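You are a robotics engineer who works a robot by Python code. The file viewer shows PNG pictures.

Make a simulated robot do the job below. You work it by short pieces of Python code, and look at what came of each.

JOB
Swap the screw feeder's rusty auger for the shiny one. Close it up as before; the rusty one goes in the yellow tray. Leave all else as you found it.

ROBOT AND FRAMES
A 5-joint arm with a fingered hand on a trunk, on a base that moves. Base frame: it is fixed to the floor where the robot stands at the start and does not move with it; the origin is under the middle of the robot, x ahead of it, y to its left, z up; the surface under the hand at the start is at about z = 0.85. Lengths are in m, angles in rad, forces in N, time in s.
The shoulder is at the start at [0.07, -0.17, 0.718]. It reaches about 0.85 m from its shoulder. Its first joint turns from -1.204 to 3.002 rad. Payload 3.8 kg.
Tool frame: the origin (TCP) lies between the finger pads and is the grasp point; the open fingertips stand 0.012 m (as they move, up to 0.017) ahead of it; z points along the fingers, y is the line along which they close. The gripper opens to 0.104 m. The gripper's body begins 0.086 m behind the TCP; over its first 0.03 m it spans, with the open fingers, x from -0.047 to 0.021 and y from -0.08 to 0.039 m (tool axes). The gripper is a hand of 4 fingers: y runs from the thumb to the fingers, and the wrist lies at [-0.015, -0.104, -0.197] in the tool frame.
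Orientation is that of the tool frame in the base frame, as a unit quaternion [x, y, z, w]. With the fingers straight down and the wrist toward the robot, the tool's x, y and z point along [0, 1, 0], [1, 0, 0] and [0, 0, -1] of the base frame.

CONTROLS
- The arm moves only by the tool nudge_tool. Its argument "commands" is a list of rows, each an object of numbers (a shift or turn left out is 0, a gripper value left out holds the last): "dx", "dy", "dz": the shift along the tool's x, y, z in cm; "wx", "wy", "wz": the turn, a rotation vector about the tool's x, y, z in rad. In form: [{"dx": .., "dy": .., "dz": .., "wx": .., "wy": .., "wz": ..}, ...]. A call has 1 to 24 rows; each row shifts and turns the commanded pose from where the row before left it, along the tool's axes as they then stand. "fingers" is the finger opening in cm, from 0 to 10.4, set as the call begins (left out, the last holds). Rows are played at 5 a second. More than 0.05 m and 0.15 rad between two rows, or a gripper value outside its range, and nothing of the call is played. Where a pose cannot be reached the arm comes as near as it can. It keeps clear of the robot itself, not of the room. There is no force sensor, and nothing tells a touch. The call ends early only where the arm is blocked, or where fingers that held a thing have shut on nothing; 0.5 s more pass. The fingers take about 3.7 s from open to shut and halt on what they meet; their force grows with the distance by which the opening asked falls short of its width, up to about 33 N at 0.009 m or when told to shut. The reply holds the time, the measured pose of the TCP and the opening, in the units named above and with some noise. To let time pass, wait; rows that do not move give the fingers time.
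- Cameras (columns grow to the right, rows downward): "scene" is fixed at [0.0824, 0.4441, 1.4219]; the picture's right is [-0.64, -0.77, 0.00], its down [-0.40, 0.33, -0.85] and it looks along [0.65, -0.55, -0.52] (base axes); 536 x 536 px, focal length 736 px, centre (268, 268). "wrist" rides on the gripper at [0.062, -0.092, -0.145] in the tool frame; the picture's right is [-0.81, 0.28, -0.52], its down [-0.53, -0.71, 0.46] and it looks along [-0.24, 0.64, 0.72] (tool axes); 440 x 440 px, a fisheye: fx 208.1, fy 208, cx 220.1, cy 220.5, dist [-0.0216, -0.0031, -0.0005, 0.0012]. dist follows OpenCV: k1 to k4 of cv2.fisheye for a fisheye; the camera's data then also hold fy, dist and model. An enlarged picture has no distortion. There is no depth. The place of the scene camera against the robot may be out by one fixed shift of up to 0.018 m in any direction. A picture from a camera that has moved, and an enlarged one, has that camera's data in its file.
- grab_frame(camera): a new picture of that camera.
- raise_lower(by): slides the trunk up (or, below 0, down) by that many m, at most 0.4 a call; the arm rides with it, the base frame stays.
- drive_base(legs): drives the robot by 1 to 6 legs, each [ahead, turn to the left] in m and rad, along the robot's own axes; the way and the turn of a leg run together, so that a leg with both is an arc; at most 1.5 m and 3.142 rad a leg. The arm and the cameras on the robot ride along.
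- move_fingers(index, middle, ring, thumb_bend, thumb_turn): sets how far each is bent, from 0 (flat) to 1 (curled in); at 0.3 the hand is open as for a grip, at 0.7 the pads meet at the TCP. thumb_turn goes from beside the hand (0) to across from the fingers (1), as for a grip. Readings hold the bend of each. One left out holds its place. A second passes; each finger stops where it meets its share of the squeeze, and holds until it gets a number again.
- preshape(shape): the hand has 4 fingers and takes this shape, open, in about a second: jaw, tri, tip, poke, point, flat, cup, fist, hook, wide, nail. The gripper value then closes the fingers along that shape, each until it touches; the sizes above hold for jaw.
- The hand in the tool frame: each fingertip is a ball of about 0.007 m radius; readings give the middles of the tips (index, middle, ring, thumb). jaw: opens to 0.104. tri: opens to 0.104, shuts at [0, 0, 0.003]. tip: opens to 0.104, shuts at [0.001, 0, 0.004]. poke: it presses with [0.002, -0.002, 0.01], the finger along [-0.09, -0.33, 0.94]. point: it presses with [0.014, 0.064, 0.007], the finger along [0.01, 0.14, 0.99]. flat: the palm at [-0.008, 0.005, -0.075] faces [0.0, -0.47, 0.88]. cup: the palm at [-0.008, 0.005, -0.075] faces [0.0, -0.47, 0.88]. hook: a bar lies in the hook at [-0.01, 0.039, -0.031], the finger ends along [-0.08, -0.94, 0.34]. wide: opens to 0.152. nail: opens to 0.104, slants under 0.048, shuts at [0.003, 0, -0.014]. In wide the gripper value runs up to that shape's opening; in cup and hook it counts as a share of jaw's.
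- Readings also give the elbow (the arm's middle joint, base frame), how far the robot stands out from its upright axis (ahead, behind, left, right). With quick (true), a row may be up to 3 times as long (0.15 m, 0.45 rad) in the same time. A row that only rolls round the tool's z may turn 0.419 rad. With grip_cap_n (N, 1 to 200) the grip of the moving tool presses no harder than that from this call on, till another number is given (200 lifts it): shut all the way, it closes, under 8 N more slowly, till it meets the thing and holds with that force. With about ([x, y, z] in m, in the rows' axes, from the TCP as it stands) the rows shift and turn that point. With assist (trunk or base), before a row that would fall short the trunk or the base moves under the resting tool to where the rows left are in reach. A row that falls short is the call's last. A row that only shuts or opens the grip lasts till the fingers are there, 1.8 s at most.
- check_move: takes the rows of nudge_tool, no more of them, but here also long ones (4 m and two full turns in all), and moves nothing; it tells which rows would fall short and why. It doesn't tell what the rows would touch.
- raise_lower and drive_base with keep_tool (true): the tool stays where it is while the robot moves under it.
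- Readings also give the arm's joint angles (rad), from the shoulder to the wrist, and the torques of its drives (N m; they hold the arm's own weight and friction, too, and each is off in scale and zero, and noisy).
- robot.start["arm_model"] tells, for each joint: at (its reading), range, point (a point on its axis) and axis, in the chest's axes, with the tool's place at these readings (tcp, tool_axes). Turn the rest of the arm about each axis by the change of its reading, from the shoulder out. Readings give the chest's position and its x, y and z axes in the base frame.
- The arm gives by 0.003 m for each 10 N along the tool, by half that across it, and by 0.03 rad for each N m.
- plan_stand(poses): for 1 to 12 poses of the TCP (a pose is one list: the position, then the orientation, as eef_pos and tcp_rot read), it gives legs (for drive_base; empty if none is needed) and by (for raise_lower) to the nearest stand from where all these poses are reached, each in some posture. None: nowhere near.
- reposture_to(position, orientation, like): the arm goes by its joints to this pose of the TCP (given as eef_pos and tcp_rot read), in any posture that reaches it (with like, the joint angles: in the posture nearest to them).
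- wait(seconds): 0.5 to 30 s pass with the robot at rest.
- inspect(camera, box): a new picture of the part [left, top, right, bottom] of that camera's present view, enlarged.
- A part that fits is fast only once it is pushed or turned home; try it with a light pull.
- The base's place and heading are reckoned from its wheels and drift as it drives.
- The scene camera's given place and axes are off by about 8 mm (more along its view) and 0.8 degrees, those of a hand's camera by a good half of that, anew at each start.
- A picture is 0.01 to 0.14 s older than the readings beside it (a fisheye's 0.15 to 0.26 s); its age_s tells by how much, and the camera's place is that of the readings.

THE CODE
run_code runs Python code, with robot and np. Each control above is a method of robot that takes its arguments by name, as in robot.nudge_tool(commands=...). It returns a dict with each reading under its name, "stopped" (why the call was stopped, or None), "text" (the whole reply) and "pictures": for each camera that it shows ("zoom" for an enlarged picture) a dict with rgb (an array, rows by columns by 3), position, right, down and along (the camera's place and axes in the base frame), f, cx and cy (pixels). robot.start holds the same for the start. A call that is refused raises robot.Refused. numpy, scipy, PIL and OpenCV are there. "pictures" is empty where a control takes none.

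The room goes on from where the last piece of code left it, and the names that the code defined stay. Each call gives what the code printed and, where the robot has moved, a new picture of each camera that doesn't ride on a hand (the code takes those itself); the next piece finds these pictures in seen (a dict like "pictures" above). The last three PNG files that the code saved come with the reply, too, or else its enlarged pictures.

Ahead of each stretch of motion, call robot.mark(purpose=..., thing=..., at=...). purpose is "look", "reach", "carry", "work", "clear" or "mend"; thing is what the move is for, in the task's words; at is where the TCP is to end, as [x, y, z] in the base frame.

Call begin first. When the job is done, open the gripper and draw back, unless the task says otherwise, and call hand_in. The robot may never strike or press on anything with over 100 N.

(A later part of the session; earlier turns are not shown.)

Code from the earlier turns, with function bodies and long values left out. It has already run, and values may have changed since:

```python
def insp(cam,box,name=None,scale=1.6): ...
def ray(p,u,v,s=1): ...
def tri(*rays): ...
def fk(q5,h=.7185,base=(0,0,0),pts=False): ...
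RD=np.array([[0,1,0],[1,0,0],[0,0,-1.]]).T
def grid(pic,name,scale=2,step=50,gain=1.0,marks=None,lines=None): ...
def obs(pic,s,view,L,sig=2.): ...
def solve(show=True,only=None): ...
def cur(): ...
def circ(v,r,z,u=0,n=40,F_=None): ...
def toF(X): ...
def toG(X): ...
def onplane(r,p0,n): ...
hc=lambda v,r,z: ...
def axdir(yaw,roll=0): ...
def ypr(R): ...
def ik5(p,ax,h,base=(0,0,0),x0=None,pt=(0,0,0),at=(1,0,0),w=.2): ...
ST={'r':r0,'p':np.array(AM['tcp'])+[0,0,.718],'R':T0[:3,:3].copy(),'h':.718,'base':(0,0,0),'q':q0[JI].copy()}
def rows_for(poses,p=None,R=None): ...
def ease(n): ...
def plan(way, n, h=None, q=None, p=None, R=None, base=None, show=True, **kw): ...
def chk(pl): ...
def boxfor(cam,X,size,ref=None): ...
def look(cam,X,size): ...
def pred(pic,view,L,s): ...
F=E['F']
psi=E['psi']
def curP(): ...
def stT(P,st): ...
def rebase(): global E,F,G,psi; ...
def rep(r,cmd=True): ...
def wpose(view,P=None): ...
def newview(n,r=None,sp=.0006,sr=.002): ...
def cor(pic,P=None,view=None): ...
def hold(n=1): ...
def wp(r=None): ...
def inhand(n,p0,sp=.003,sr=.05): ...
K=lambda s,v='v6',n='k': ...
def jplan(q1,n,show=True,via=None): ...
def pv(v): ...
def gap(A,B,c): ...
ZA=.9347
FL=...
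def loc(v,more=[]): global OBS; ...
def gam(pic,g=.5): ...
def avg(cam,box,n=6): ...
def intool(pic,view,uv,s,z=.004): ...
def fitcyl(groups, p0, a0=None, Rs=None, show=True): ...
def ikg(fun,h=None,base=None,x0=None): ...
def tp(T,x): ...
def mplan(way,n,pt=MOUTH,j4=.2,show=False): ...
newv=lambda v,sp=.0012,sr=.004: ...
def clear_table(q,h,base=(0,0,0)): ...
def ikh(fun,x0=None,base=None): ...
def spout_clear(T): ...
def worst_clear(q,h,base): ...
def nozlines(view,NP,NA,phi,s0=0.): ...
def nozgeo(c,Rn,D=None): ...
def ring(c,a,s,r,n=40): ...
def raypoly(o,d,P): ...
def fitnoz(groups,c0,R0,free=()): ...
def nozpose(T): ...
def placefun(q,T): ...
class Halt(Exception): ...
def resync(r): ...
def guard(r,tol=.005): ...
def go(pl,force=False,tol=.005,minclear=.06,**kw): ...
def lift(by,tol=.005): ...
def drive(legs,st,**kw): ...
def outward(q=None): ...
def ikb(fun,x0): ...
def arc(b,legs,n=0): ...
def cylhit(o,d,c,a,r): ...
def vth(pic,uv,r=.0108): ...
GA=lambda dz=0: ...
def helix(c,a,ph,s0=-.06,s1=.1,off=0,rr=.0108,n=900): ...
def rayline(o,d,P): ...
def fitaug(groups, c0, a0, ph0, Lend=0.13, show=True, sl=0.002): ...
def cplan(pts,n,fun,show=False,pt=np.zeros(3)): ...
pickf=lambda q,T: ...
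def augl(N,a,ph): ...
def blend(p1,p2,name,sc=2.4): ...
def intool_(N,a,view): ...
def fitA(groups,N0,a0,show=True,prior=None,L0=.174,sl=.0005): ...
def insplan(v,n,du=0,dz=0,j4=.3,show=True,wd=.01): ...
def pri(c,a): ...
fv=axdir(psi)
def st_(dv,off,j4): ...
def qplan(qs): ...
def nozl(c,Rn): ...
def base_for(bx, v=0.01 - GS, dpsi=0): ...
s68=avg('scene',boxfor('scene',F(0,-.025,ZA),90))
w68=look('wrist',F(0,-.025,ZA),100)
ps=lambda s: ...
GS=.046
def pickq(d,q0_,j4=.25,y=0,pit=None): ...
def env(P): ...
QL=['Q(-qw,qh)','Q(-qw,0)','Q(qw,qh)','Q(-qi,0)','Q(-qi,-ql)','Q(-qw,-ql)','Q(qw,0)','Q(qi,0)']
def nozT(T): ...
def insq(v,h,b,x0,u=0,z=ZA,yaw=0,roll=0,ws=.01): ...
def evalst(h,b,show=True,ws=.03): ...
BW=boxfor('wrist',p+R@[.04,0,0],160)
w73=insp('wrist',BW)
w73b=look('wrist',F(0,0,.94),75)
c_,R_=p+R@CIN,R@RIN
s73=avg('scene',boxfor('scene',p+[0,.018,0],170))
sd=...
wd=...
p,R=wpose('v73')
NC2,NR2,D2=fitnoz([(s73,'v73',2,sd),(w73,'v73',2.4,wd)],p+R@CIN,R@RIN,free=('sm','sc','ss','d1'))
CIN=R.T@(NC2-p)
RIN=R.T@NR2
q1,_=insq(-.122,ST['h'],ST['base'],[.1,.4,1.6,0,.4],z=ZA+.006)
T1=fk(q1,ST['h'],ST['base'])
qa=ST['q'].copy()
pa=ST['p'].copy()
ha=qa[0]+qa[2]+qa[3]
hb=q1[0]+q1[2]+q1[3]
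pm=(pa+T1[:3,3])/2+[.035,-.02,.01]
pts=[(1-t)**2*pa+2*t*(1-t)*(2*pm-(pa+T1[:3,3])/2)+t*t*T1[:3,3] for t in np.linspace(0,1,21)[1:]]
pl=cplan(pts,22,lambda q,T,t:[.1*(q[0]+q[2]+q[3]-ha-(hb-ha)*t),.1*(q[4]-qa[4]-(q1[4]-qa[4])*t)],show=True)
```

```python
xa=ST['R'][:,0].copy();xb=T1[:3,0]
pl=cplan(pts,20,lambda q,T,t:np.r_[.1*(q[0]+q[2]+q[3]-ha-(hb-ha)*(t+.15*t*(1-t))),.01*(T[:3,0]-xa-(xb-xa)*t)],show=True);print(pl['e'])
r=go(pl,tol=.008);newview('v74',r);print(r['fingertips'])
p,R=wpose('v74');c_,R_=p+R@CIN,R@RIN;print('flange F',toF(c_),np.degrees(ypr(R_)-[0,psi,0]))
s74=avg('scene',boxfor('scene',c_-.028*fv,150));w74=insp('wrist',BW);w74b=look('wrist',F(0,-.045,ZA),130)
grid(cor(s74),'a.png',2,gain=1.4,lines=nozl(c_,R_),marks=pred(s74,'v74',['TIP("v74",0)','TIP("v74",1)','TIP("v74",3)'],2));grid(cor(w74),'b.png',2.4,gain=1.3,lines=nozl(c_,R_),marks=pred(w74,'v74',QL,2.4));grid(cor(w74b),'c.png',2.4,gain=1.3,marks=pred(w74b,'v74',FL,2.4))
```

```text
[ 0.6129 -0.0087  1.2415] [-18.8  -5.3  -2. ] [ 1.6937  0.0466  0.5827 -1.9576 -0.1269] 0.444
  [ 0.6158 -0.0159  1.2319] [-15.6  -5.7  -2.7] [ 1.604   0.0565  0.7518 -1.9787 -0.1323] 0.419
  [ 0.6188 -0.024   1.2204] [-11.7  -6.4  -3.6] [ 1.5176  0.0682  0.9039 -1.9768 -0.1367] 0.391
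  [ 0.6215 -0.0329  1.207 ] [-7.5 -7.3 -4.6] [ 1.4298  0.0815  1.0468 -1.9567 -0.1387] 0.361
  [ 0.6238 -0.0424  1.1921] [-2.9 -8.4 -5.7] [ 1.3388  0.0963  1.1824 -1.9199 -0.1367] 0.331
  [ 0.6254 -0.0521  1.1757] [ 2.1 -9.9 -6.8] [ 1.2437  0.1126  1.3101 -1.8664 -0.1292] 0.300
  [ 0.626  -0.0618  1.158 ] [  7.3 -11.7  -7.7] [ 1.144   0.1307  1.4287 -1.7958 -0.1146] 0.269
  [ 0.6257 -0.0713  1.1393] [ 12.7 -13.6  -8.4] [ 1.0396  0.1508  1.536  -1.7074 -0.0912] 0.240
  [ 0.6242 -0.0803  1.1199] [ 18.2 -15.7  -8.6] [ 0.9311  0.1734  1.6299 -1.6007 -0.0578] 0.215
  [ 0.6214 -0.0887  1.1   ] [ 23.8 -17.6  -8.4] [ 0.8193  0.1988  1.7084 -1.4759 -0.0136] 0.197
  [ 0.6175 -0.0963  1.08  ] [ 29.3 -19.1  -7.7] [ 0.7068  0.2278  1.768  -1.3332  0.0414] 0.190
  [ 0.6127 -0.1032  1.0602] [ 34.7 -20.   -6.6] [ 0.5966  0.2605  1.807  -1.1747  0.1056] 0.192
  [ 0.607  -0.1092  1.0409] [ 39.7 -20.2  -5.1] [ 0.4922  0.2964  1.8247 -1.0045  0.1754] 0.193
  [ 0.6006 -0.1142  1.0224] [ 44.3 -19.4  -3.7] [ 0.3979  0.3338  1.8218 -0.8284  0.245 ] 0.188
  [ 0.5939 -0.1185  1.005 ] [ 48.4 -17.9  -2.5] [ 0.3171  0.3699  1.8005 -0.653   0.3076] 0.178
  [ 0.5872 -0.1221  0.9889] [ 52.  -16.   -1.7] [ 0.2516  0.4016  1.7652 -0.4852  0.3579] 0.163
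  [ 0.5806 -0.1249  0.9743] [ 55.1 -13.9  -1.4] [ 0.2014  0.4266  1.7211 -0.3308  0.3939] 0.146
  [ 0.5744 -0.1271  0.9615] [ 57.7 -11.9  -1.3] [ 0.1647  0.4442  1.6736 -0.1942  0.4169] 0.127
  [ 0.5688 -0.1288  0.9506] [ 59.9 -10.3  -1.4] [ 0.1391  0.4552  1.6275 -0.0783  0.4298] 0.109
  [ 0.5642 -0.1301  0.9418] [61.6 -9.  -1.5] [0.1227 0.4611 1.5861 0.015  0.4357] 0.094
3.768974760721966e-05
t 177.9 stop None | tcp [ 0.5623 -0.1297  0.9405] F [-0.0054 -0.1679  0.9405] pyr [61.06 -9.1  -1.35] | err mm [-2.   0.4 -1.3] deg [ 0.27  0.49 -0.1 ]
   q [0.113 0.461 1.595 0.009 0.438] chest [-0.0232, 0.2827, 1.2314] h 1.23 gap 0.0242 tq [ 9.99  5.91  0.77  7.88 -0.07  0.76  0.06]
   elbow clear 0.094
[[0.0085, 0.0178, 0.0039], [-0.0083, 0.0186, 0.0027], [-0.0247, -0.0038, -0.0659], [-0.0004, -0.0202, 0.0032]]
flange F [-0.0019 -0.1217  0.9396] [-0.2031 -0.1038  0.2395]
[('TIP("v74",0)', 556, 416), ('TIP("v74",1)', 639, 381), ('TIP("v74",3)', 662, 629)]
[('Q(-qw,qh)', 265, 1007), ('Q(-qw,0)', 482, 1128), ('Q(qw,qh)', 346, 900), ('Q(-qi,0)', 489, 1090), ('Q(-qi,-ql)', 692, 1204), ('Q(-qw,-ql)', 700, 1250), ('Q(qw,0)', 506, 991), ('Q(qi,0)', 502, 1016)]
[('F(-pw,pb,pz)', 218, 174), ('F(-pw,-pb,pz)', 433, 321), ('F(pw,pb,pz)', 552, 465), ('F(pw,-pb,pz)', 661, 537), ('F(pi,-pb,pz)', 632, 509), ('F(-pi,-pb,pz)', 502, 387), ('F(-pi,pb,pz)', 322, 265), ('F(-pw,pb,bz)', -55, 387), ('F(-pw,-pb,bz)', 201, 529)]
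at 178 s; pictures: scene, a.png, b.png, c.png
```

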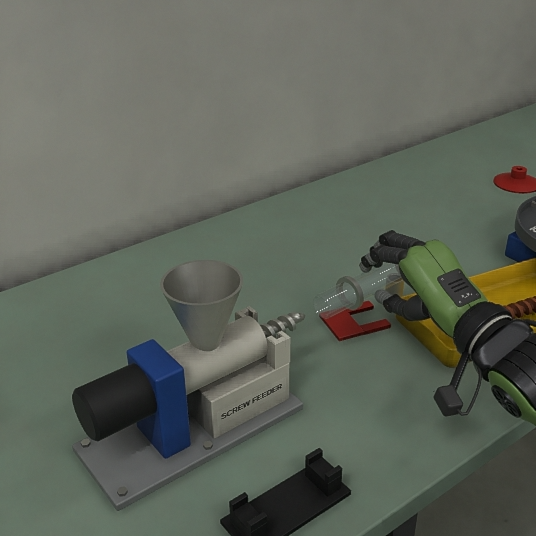

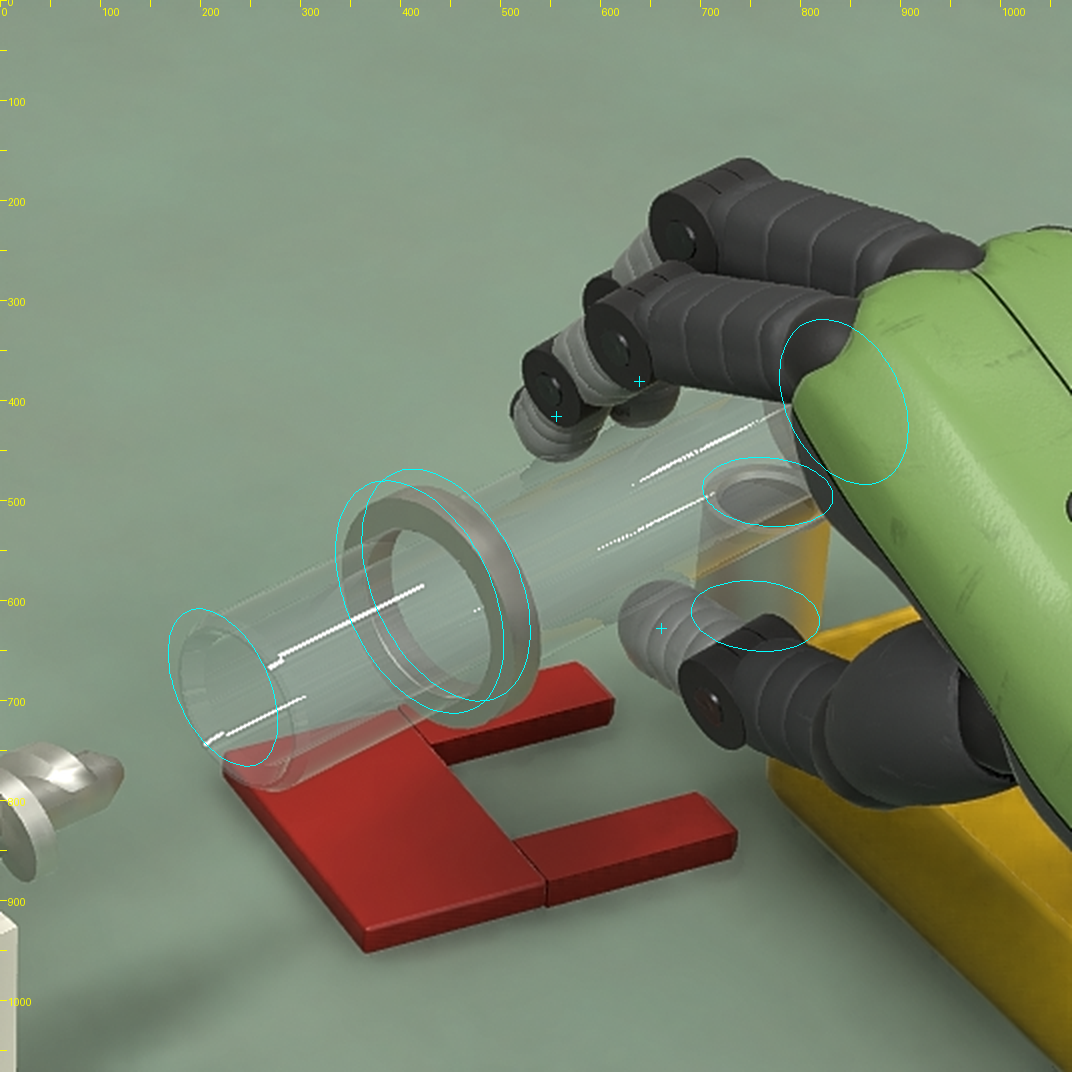

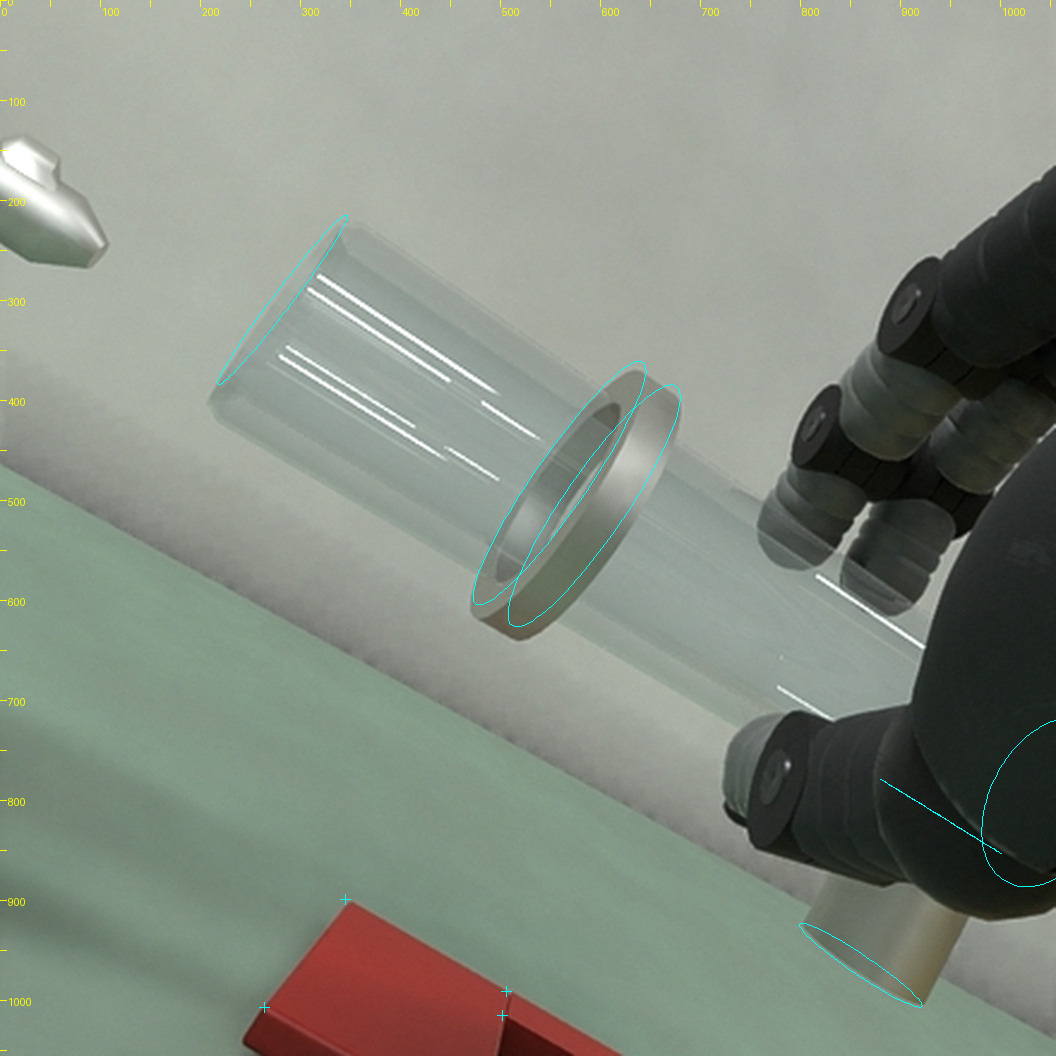

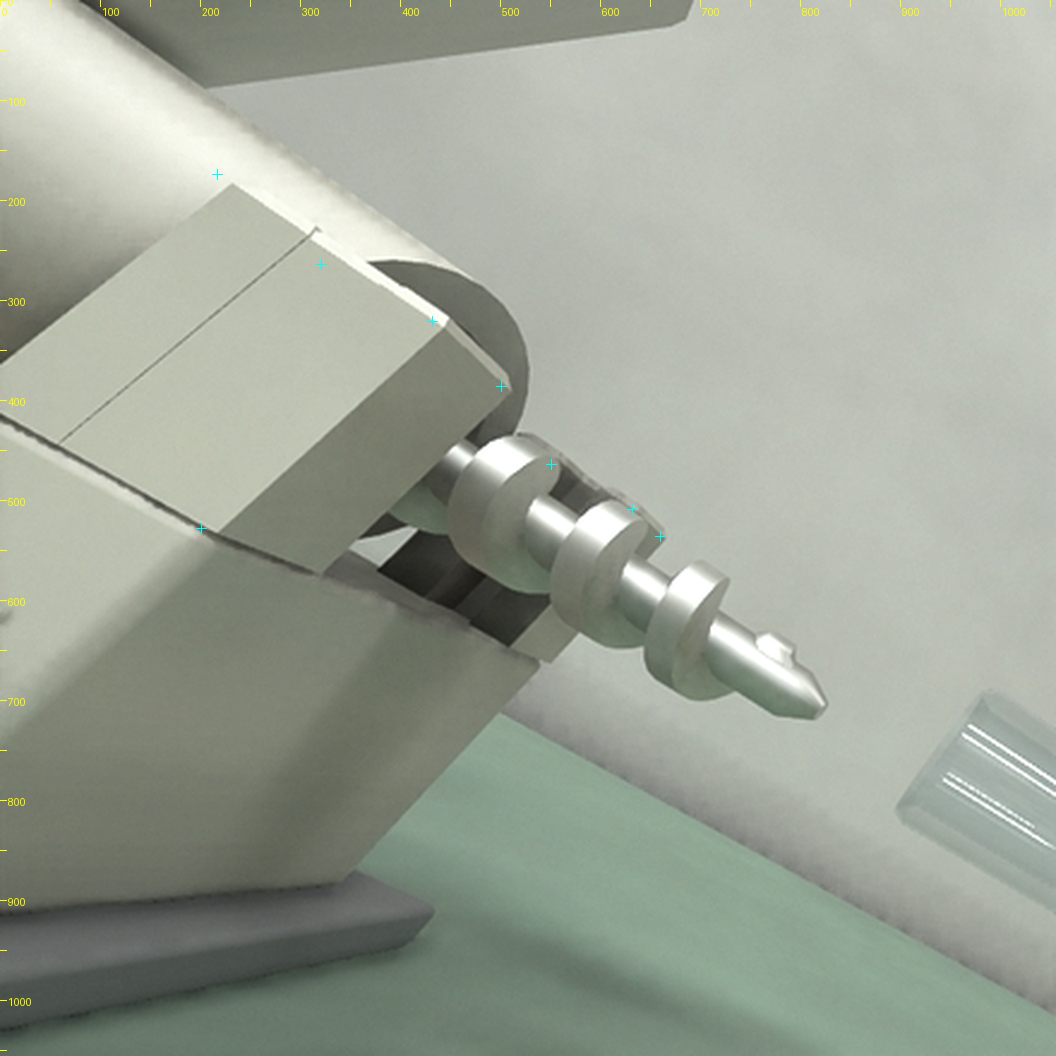

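```python
obs(w74b,2.4,'v74',[('F(-pw,pb,pz)',233,183),('F(-pw,-pb,pz)',444,328),('F(-pi,-pb,pz)',511,392),('F(pw,-pb,pz)',667,538),('F(-pw,-pb,bz)',216,535)],3)
obs(s74,2,'v74',[('Q(-qw,qh)',366,928),('Q(-qw,0)',546,879),('Q(qw,qh)',224,754),('Q(-qi,0)',513,840),('Q(-qi,-ql)',696,793),('Q(-qw,-ql)',733,832),('Q(qw,-ql)',577,662),('Q(qi,-ql)',609,698),('Q(qi,0)',432,745)],2)
obs(w74,2.4,'v74',[('Q(-qw,qh)',270,1011),('Q(qw,qh)',350,901),('Q(qw,0)',511,993),('Q(qi,0)',507,1018)],2.5)
obs(s74,2,'v74',[('TIP("v74",0)',557,420),('TIP("v74",1)',640,387),('TIP("v74",3)',665,627)],4)
newv('v74');loc('v74',['qx','qy','qpsi'])
sd=dict(f0=[(342,570),(395,497),(510,655),(460,726),(470,543),(380,672)],f1=[(420,485),(540,640),(500,535),(530,690)],mouth=[(178,672),(208,628),(255,785),(287,740)],t=[(260,602),(480,493),(340,759),(580,637),(790,530)],s0=[(699,503),(760,463)],sp=[(696,560),(825,580)])
wd=dict(f0=[(470,607),(637,370),(535,553),(590,478),(520,485),(580,406)],f1=[(520,640),(680,408),(590,573),(650,488)],mouth=[(255,325),(300,268)],t=[(450,277),(560,350),(720,467),(300,470),(420,538),(600,643),(700,703)],s1=[(802,930),(850,972),(918,1008)],sp=[(818,897),(945,968)])
p,R=wpose('v74');NC2,NR2,_=fitnoz([(s74,'v74',2,sd),(w74,'v74',2.4,wd)],p+R@CIN,R@RIN);CIN=R.T@(NC2-p);RIN=R.T@NR2;print(CIN,CIN-GS*RIN[:,0],np.degrees(ypr(RD@RIN)),'yaw-psi',np.degrees(ypr(NR2)[1]-psi),'mouth',toF(NC2+.0419*NR2[:,0]))
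X,e=tri(ray(cor(s68),827,437,2),ray(cor(w74b,view='v74'),821,711,2.4),ray(cor(w68,view='v68'),782,524,2.4));print('auger nose',toF(X),e)
grid(cor(s74),'a.png',2,gain=1.4,lines=nozl(NC2,NR2));grid(cor(w74),'b.png',2.4,gain=1.3,lines=nozl(NC2,NR2)+[[F(0,-.08,ZA),F(0,-.2,ZA)]])
grid(cor(w74b),'c.png',2.4,gain=1.3,lines=[[F(0,.01,ZA),F(0,-.1,ZA)],ring(F(0,.011,ZA),fv,0,.0265,80),[NC2+.02*NR2[:,0],NC2+.13*NR2[:,0]]]+nozl(NC2,NR2)[:1])
```

```text
b9x=0.0048±0.0006; b9y=0.0054±0.0014; b9t=0.0037±0.0023; qx=0.6020±0.0002; qy=-0.1376±0.0002; qpsi=-0.3174±0.0038
rms 0.5138313786548391
true tcp F [-0.006  -0.167   0.9405] [61.1145 -9.1574 -1.3696] cmd F [-0.0036 -0.1682  0.9418] [61.588  -9.0673 -1.5407]
flange [ 0.5658 -0.0827  0.9384] F [-0.0045 -0.1208  0.9384] spin,yaw,roll [-0.49 -1.96 -0.32] {} res [-0.3 -0.  -0.4 -0.3  0.2 -0.4 -0.1  0.2  0.2  0.2 -0.2  0.3 -0.2 -0.5 -1.8 -1.4 -0.2 -0.1 -0.  -0.9  0.1  0.2 -0.1  0.1 -0.5 -1.4 -1.3  0.5  0.5  0.4  0.
 -0.3  0.   0.2  0.4  0.3  0.7 -0.   0.5  0.2  0.1  0.2  0.3  0.1  0.2 -0.2  0.1]
[ 0.0462 -0.0024 -0.0024] [ 0.0006 -0.0004  0.003 ] [-61.3464   2.5806   6.803 ] yaw-psi 1.2616301053978647 mouth [-0.0054 -0.0789  0.9382]
auger nose [-0.     -0.0594  0.932 ] [0.0003, 0.0003, 0.0004]
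at 178 s; pictures: a.png, b.png, c.png
```

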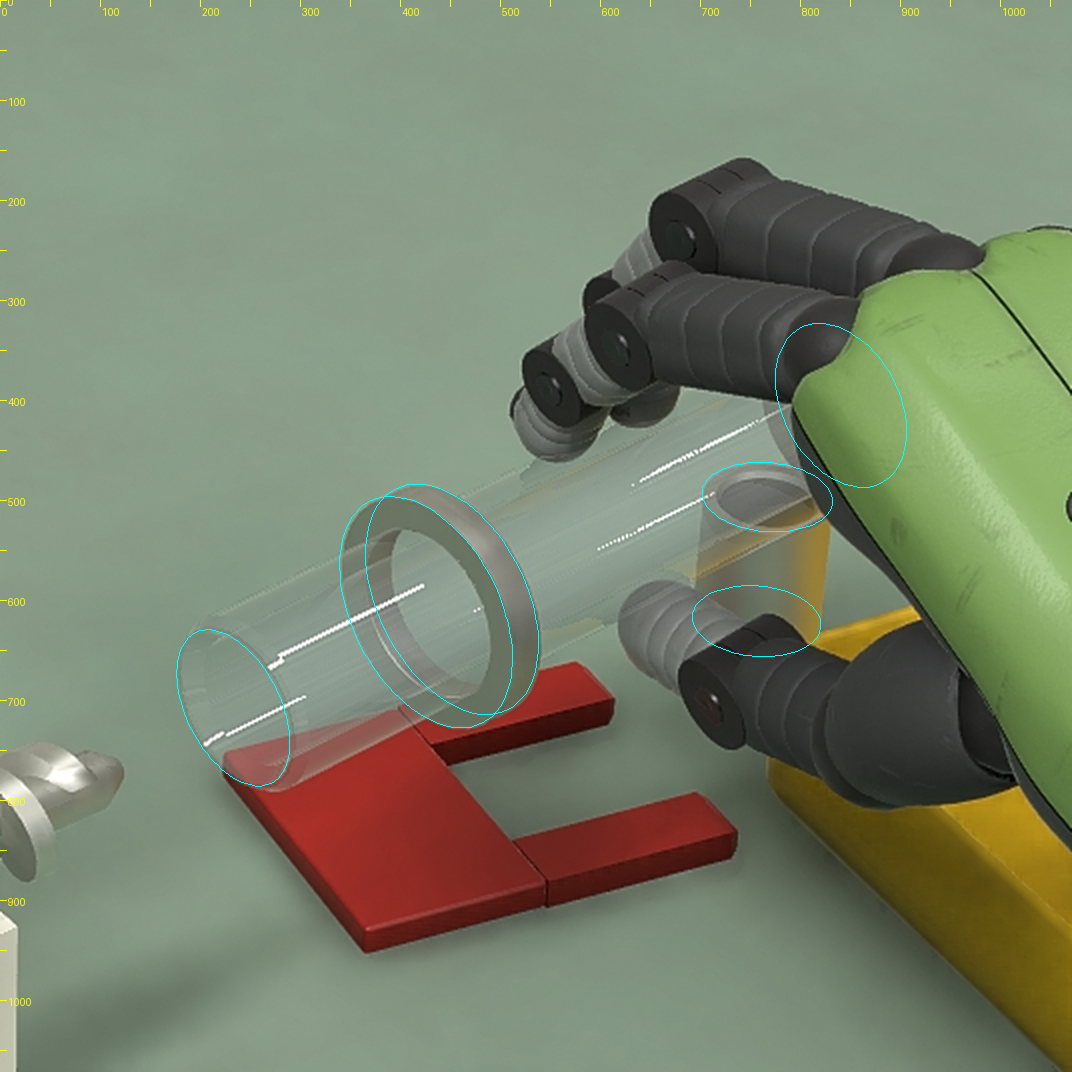

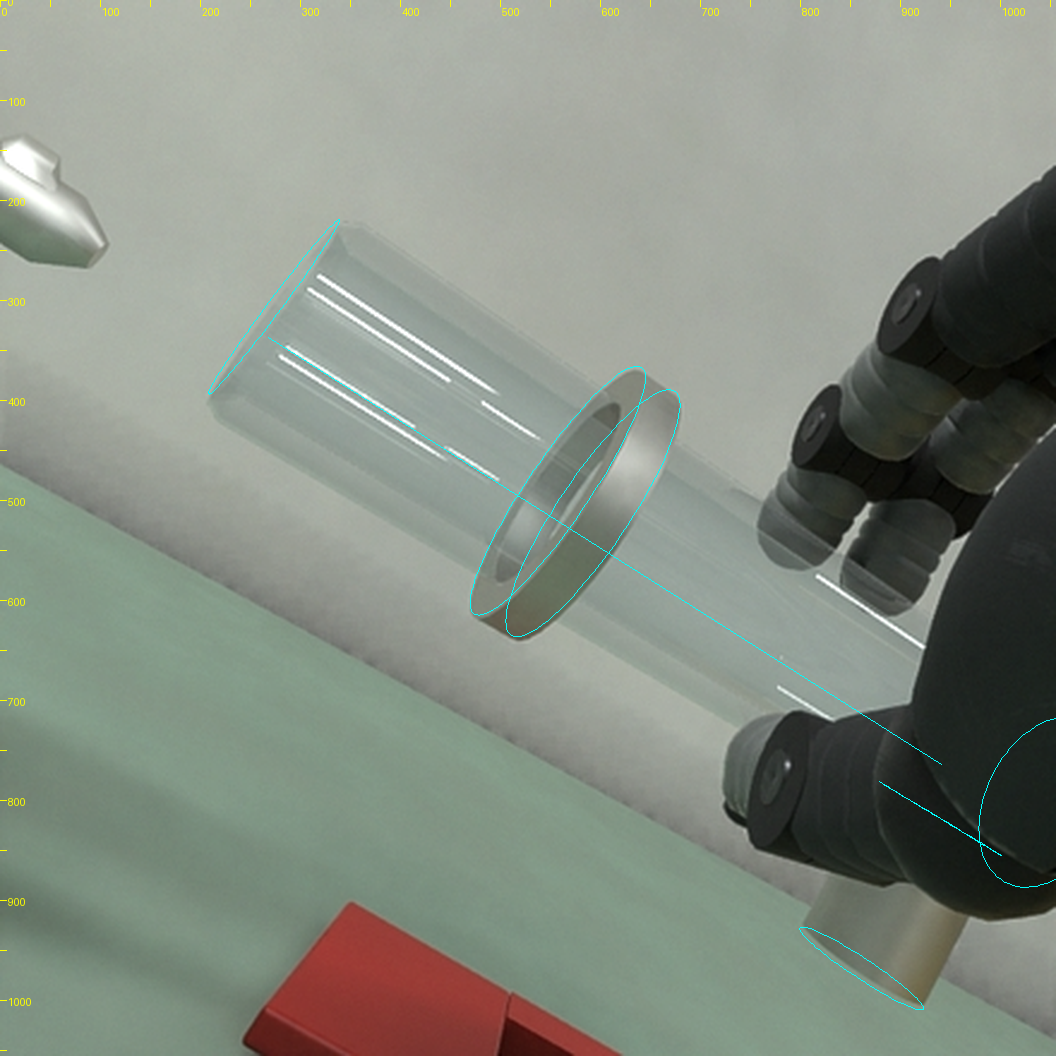

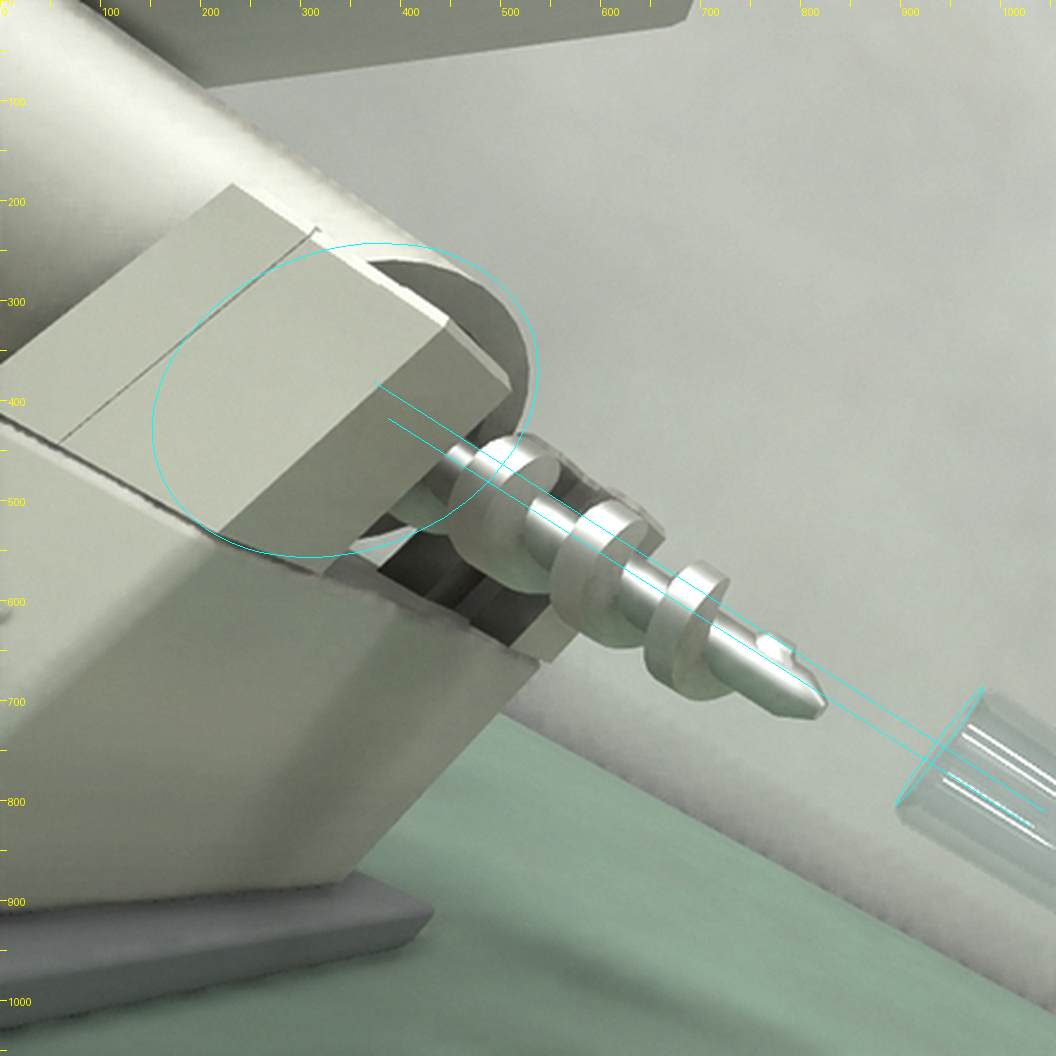

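```python
def setcmd(c,Rn):
    global CC,RC
    CC=ST['R'].T@(c-ST['p']);RC=ST['R'].T@Rn
def nplan(pts,n,yaw=0,roll=0,ws=.07,show=True):
    M=CC+.0419*RC[:,0];a0=ypr(ST['R']@RC);a1=np.array([0,psi+np.radians(yaw),np.radians(roll)])
    pl=cplan(pts,n,lambda q,T,t:(ypr(T[:3,:3]@RC)-a0-(a1-a0)*min(1,1.5*t))*[ws,.2,.2]*.3,pt=M)
    if show:
        for (p,R),q in zip(pl['poses'],pl['qs']): print('  mouth',toF(p+R@M),np.degrees(ypr(R@RC)-[0,psi,0]).round(2),'pitch %.1f'%np.degrees(ypr(R)[0]),q,'%.3f'%clear_table(q,ST['h'],ST['base']))
    return pl
def nshot(v,size=130):
    c_,R_=ST['p']+ST['R']@CC,ST['R']@RC
    s=avg('scene',boxfor('scene',c_-.02*fv,size));w=insp('wrist',BW)
    grid(cor(s),'a.png',2,gain=1.4,lines=nozl(c_,R_),marks=pred(s,v,[f'TIP("{v}",{i})' for i in(0,1,3)],2));grid(cor(w),'b.png',2.4,gain=1.3,lines=nozl(c_,R_),marks=pred(w,v,FL,2.4));return s,w
setcmd(NC2,NR2)
pl=nplan([F(-.001,-.066,.9335),F(0,-.060,.9324),F(0,-.052,.9324)],5,roll=.6)
robot.mark(purpose='work',thing='clear nozzle',at=[0.573,-0.003,0.936])
r=go(pl);newview('v75',r);s75,w75=nshot('v75');w75b=look('wrist',F(0,-.035,ZA),130);grid(cor(w75b),'c.png',2.4,gain=1.3,marks=pred(w75b,'v75',FL,2.4))
```

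```text
mouth [-0.0041 -0.075   0.9368] [-0.77  1.08 -0.12] pitch 61.3 [0.124  0.4483 1.5898 0.0038 0.4254] 0.094
  mouth [-0.0021 -0.0693  0.9347] [-1.18  0.82  0.18] pitch 60.8 [ 0.1262  0.4293  1.5949 -0.0124  0.4101] 0.093
  mouth [-0.0004 -0.0627  0.9329] [-1.71  0.56  0.51] pitch 60.3 [ 0.1272  0.4093  1.604  -0.0336  0.3941] 0.092
  mouth [ 0.     -0.0563  0.9324] [-1.85  0.54  0.56] pitch 60.1 [ 0.1258  0.3934  1.6141 -0.0448  0.3787] 0.092
  mouth [ 0.     -0.052   0.9324] [-1.89  0.57  0.56] pitch 60.1 [ 0.1242  0.3831  1.6221 -0.0518  0.3684] 0.092
t 179.3 stop None | tcp [ 0.5693 -0.1023  0.9333] F [ 0.0001 -0.1402  0.9333] pyr [59.68 -9.8  -0.81] | err mm [-0.7  1.3 -1.3] deg [ 0.1   0.4  -0.08]
   q [ 0.115  0.382  1.628 -0.056  0.367] chest [-0.0233, 0.2827, 1.2314] h 1.23 gap 0.0242 tq [ 8.96  5.78  0.77  7.62 -0.05  0.91  0.07]
   elbow clear 0.091
[('TIP("v75",0)', 587, 364), ('TIP("v75",1)', 685, 324), ('TIP("v75",3)', 711, 612)]
[('F(-pw,pb,pz)', -388, -351), ('F(-pw,-pb,pz)', -108, -155), ('F(pw,pb,pz)', -80, -25), ('F(pw,-pb,pz)', 71, 74), ('F(pi,-pb,pz)', 48, 45), ('F(-pi,-pb,pz)', -54, -86), ('F(-pi,pb,pz)', -293, -251), ('F(-pw,pb,bz)', -723, -23), ('F(-pw,-pb,bz)', -394, 160)]
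[('F(-pw,pb,pz)', 240, 153), ('F(-pw,-pb,pz)', 479, 320), ('F(pw,pb,pz)', 503, 430), ('F(pw,-pb,pz)', 631, 515), ('F(pi,-pb,pz)', 612, 490), ('F(-pi,-pb,pz)', 525, 378), ('F(-pi,pb,pz)', 321, 238), ('F(-pw,pb,bz)', -45, 432), ('F(-pw,-pb,bz)', 235, 588)]
at 179 s; pictures: scene, a.png, b.png, c.png
```

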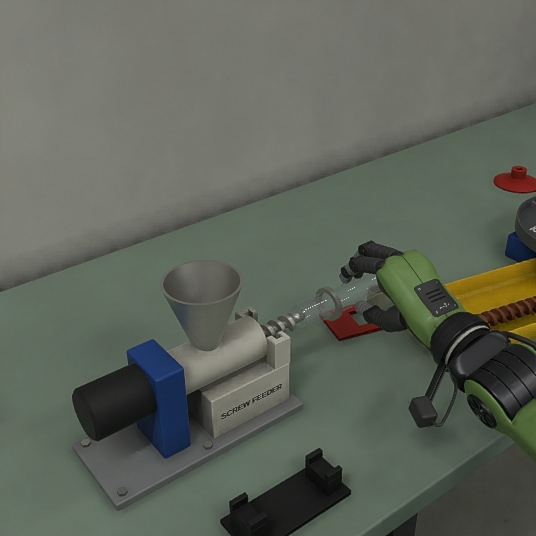

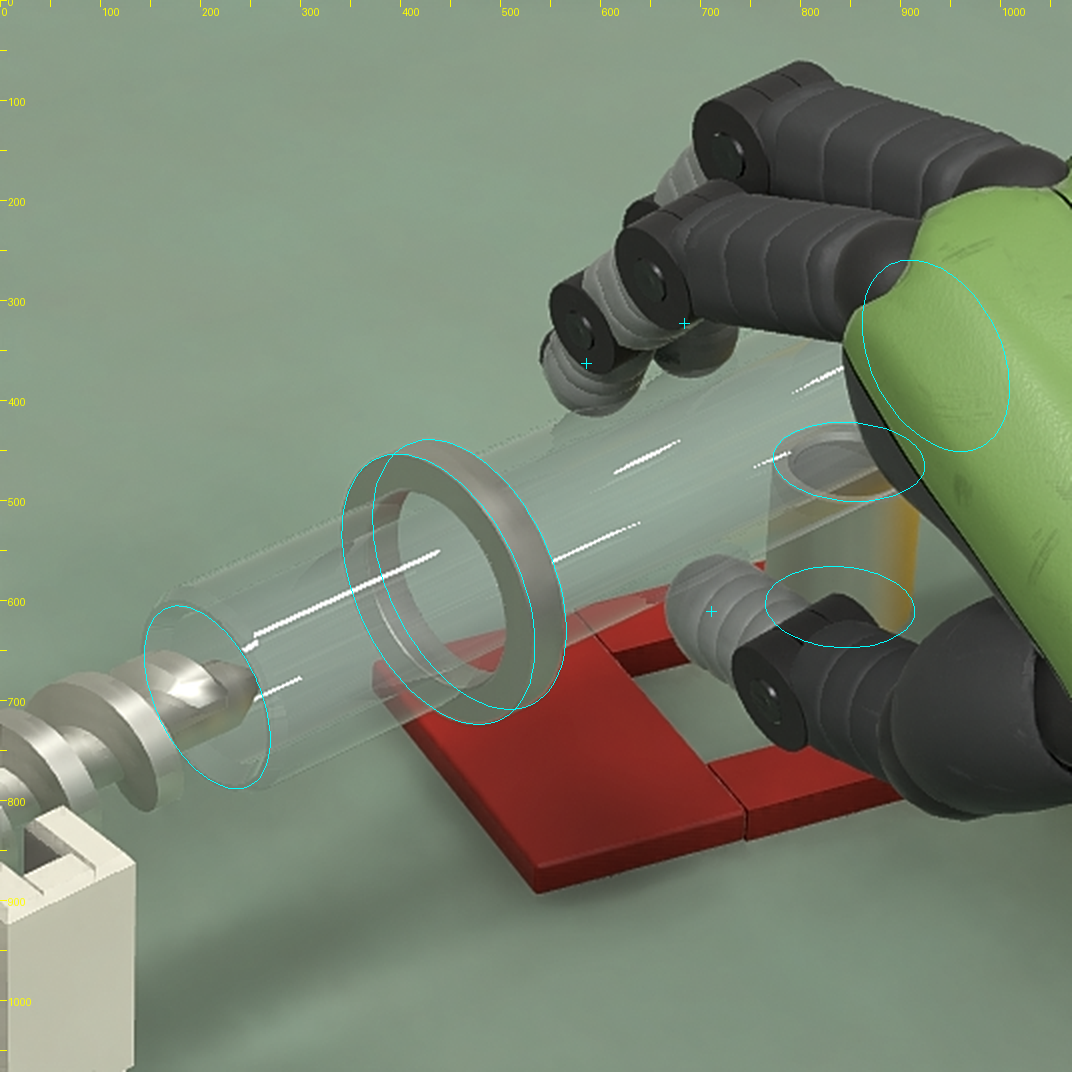

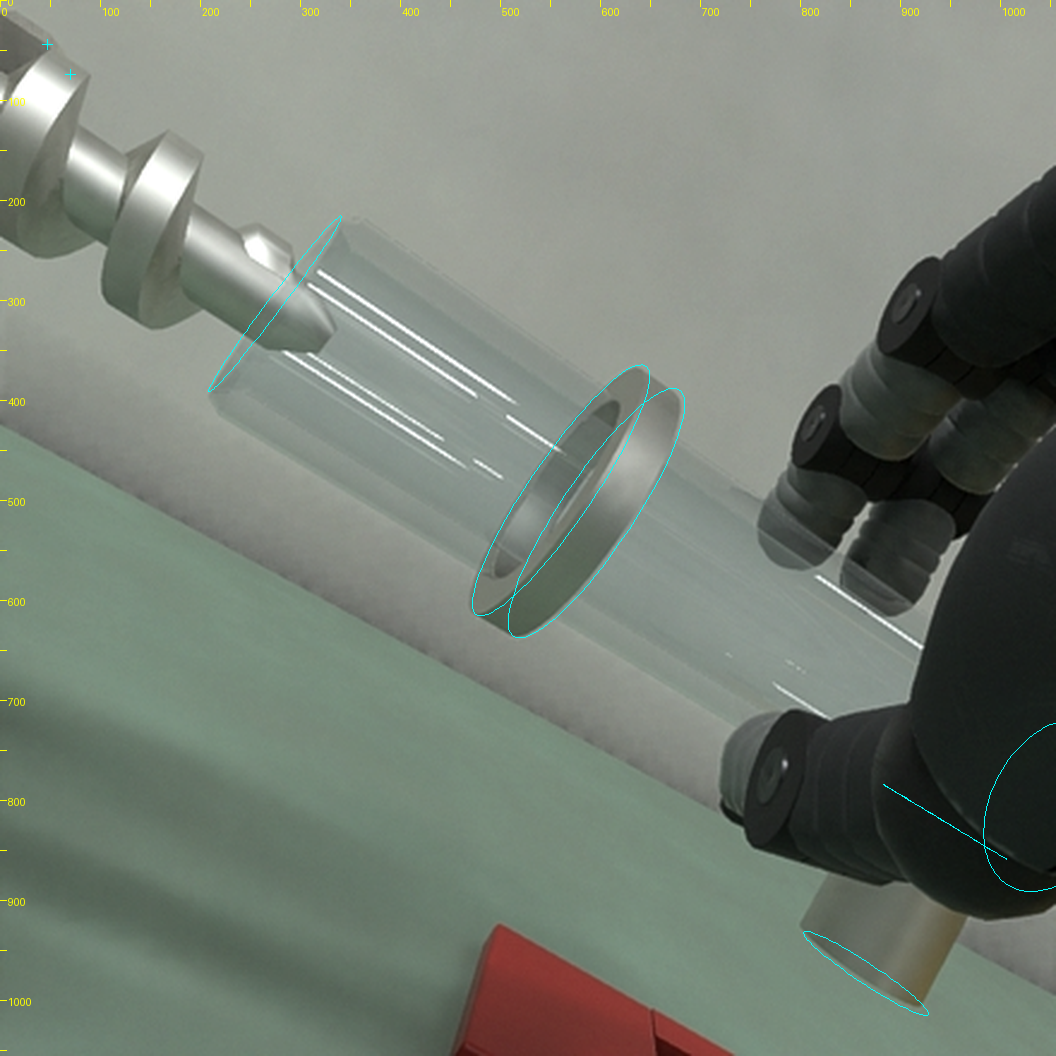

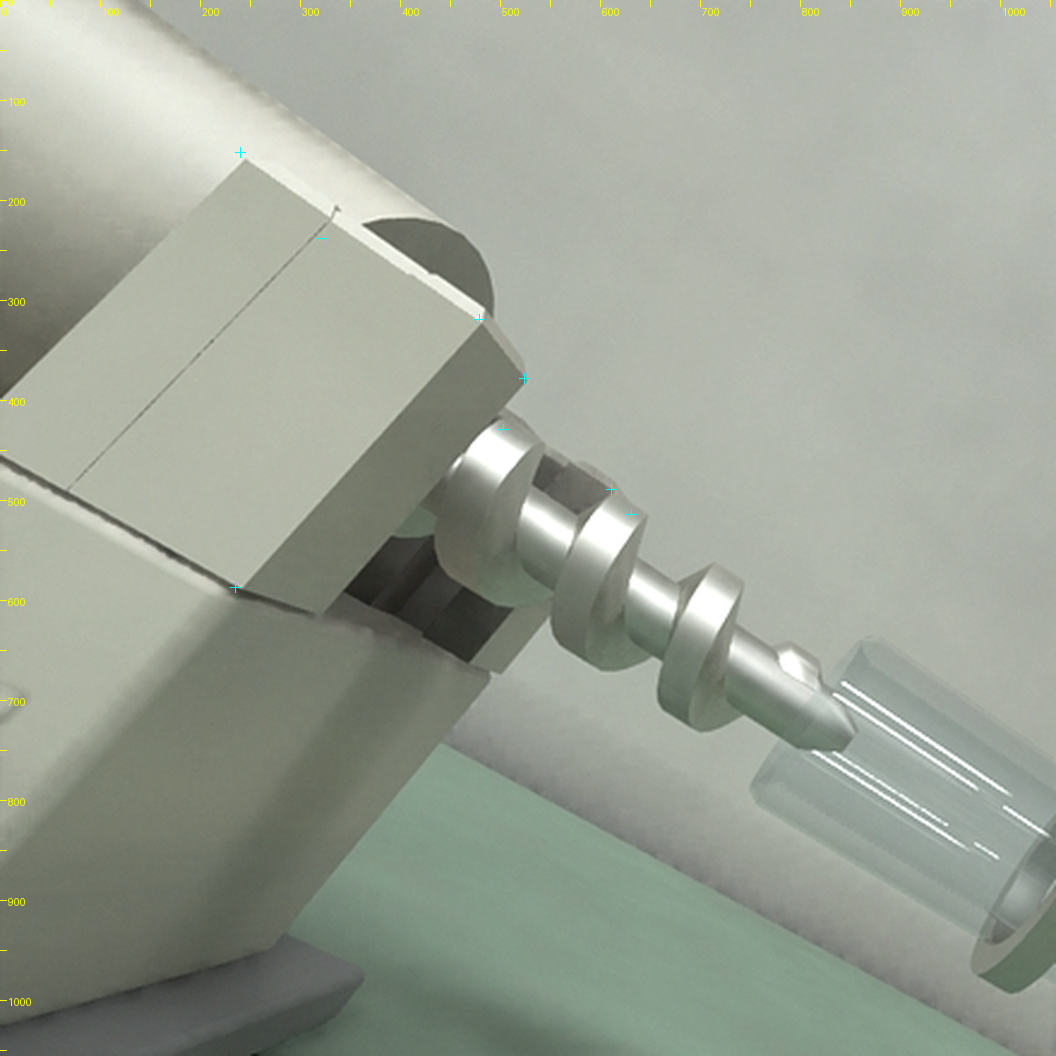

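```python
pl=nplan([F(0,-.035,.9330),F(0,-.01,.9342),F(0,.008,.9346)],9,roll=0,ws=.05)
r=go(pl);newview('v76',r);print(r['fingertips']);s76,w76=nshot('v76');blend(w75,w76,'c.png')
```

```text
mouth [ 0.     -0.0476  0.9326] [-1.99  0.55  0.5 ] pitch 60.0 [ 0.1225  0.3729  1.6319 -0.0616  0.3568] 0.093
  mouth [ 0.     -0.0416  0.9328] [-2.14  0.54  0.41] pitch 59.9 [ 0.1204  0.3582  1.645  -0.0748  0.3402] 0.094
  mouth [ 0.     -0.0342  0.933 ] [-2.29  0.52  0.3 ] pitch 59.7 [ 0.1179  0.3401  1.6599 -0.0897  0.3199] 0.095
  mouth [ 0.     -0.0262  0.9334] [-2.42  0.51  0.17] pitch 59.6 [ 0.1155  0.3195  1.6756 -0.105   0.297 ] 0.096
  mouth [ 0.     -0.0179  0.9338] [-2.53  0.51  0.05] pitch 59.5 [ 0.1131  0.2977  1.6905 -0.1192  0.2728] 0.097
  mouth [ 0.     -0.0098  0.9342] [-2.58  0.52 -0.04] pitch 59.5 [ 0.111   0.276   1.7034 -0.1305  0.2494] 0.098
  mouth [ 0.     -0.0025  0.9344] [-2.57  0.56 -0.05] pitch 59.5 [ 0.1089  0.2557  1.7128 -0.1375  0.2291] 0.098
  mouth [0.     0.0036 0.9345] [-2.53  0.58 -0.05] pitch 59.5 [ 0.1072  0.2386  1.7201 -0.1424  0.212 ] 0.098
  mouth [0.     0.008  0.9346] [-2.5   0.6  -0.05] pitch 59.6 [ 0.1059  0.2261  1.7249 -0.1453  0.1997] 0.098
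t 181.6 stop None | tcp [ 0.5712 -0.0418  0.9359] F [-0.0014 -0.0796  0.9359] pyr [59.25 -9.73 -1.73] | err mm [-2.3  1.8 -1.9] deg [-0.15  0.35 -0.06]
   q [ 0.098  0.222  1.731 -0.148  0.192] chest [-0.0233, 0.2826, 1.2314] h 1.23 gap 0.0248 tq [ 9.92  2.25  0.92  7.83 -0.03  1.02  0.05]
   elbow clear 0.097
[[0.0085, 0.0178, 0.0039], [-0.0083, 0.0186, 0.0027], [-0.0247, -0.0038, -0.0659], [0.0011, -0.0208, 0.0026]]
[('TIP("v76",0)', 589, 361), ('TIP("v76",1)', 693, 317), ('TIP("v76",3)', 720, 624)]
[('F(-pw,pb,pz)', 321, 166), ('F(-pw,-pb,pz)', 502, 295), ('F(pw,pb,pz)', 324, 251), ('F(pw,-pb,pz)', 439, 329), ('F(pi,-pb,pz)', 448, 324), ('F(-pi,-pb,pz)', 484, 305), ('F(-pi,pb,pz)', 322, 191), ('F(-pw,pb,bz)', 99, 452), ('F(-pw,-pb,bz)', 305, 570)]
at 182 s; pictures: scene, a.png, b.png, c.png
```

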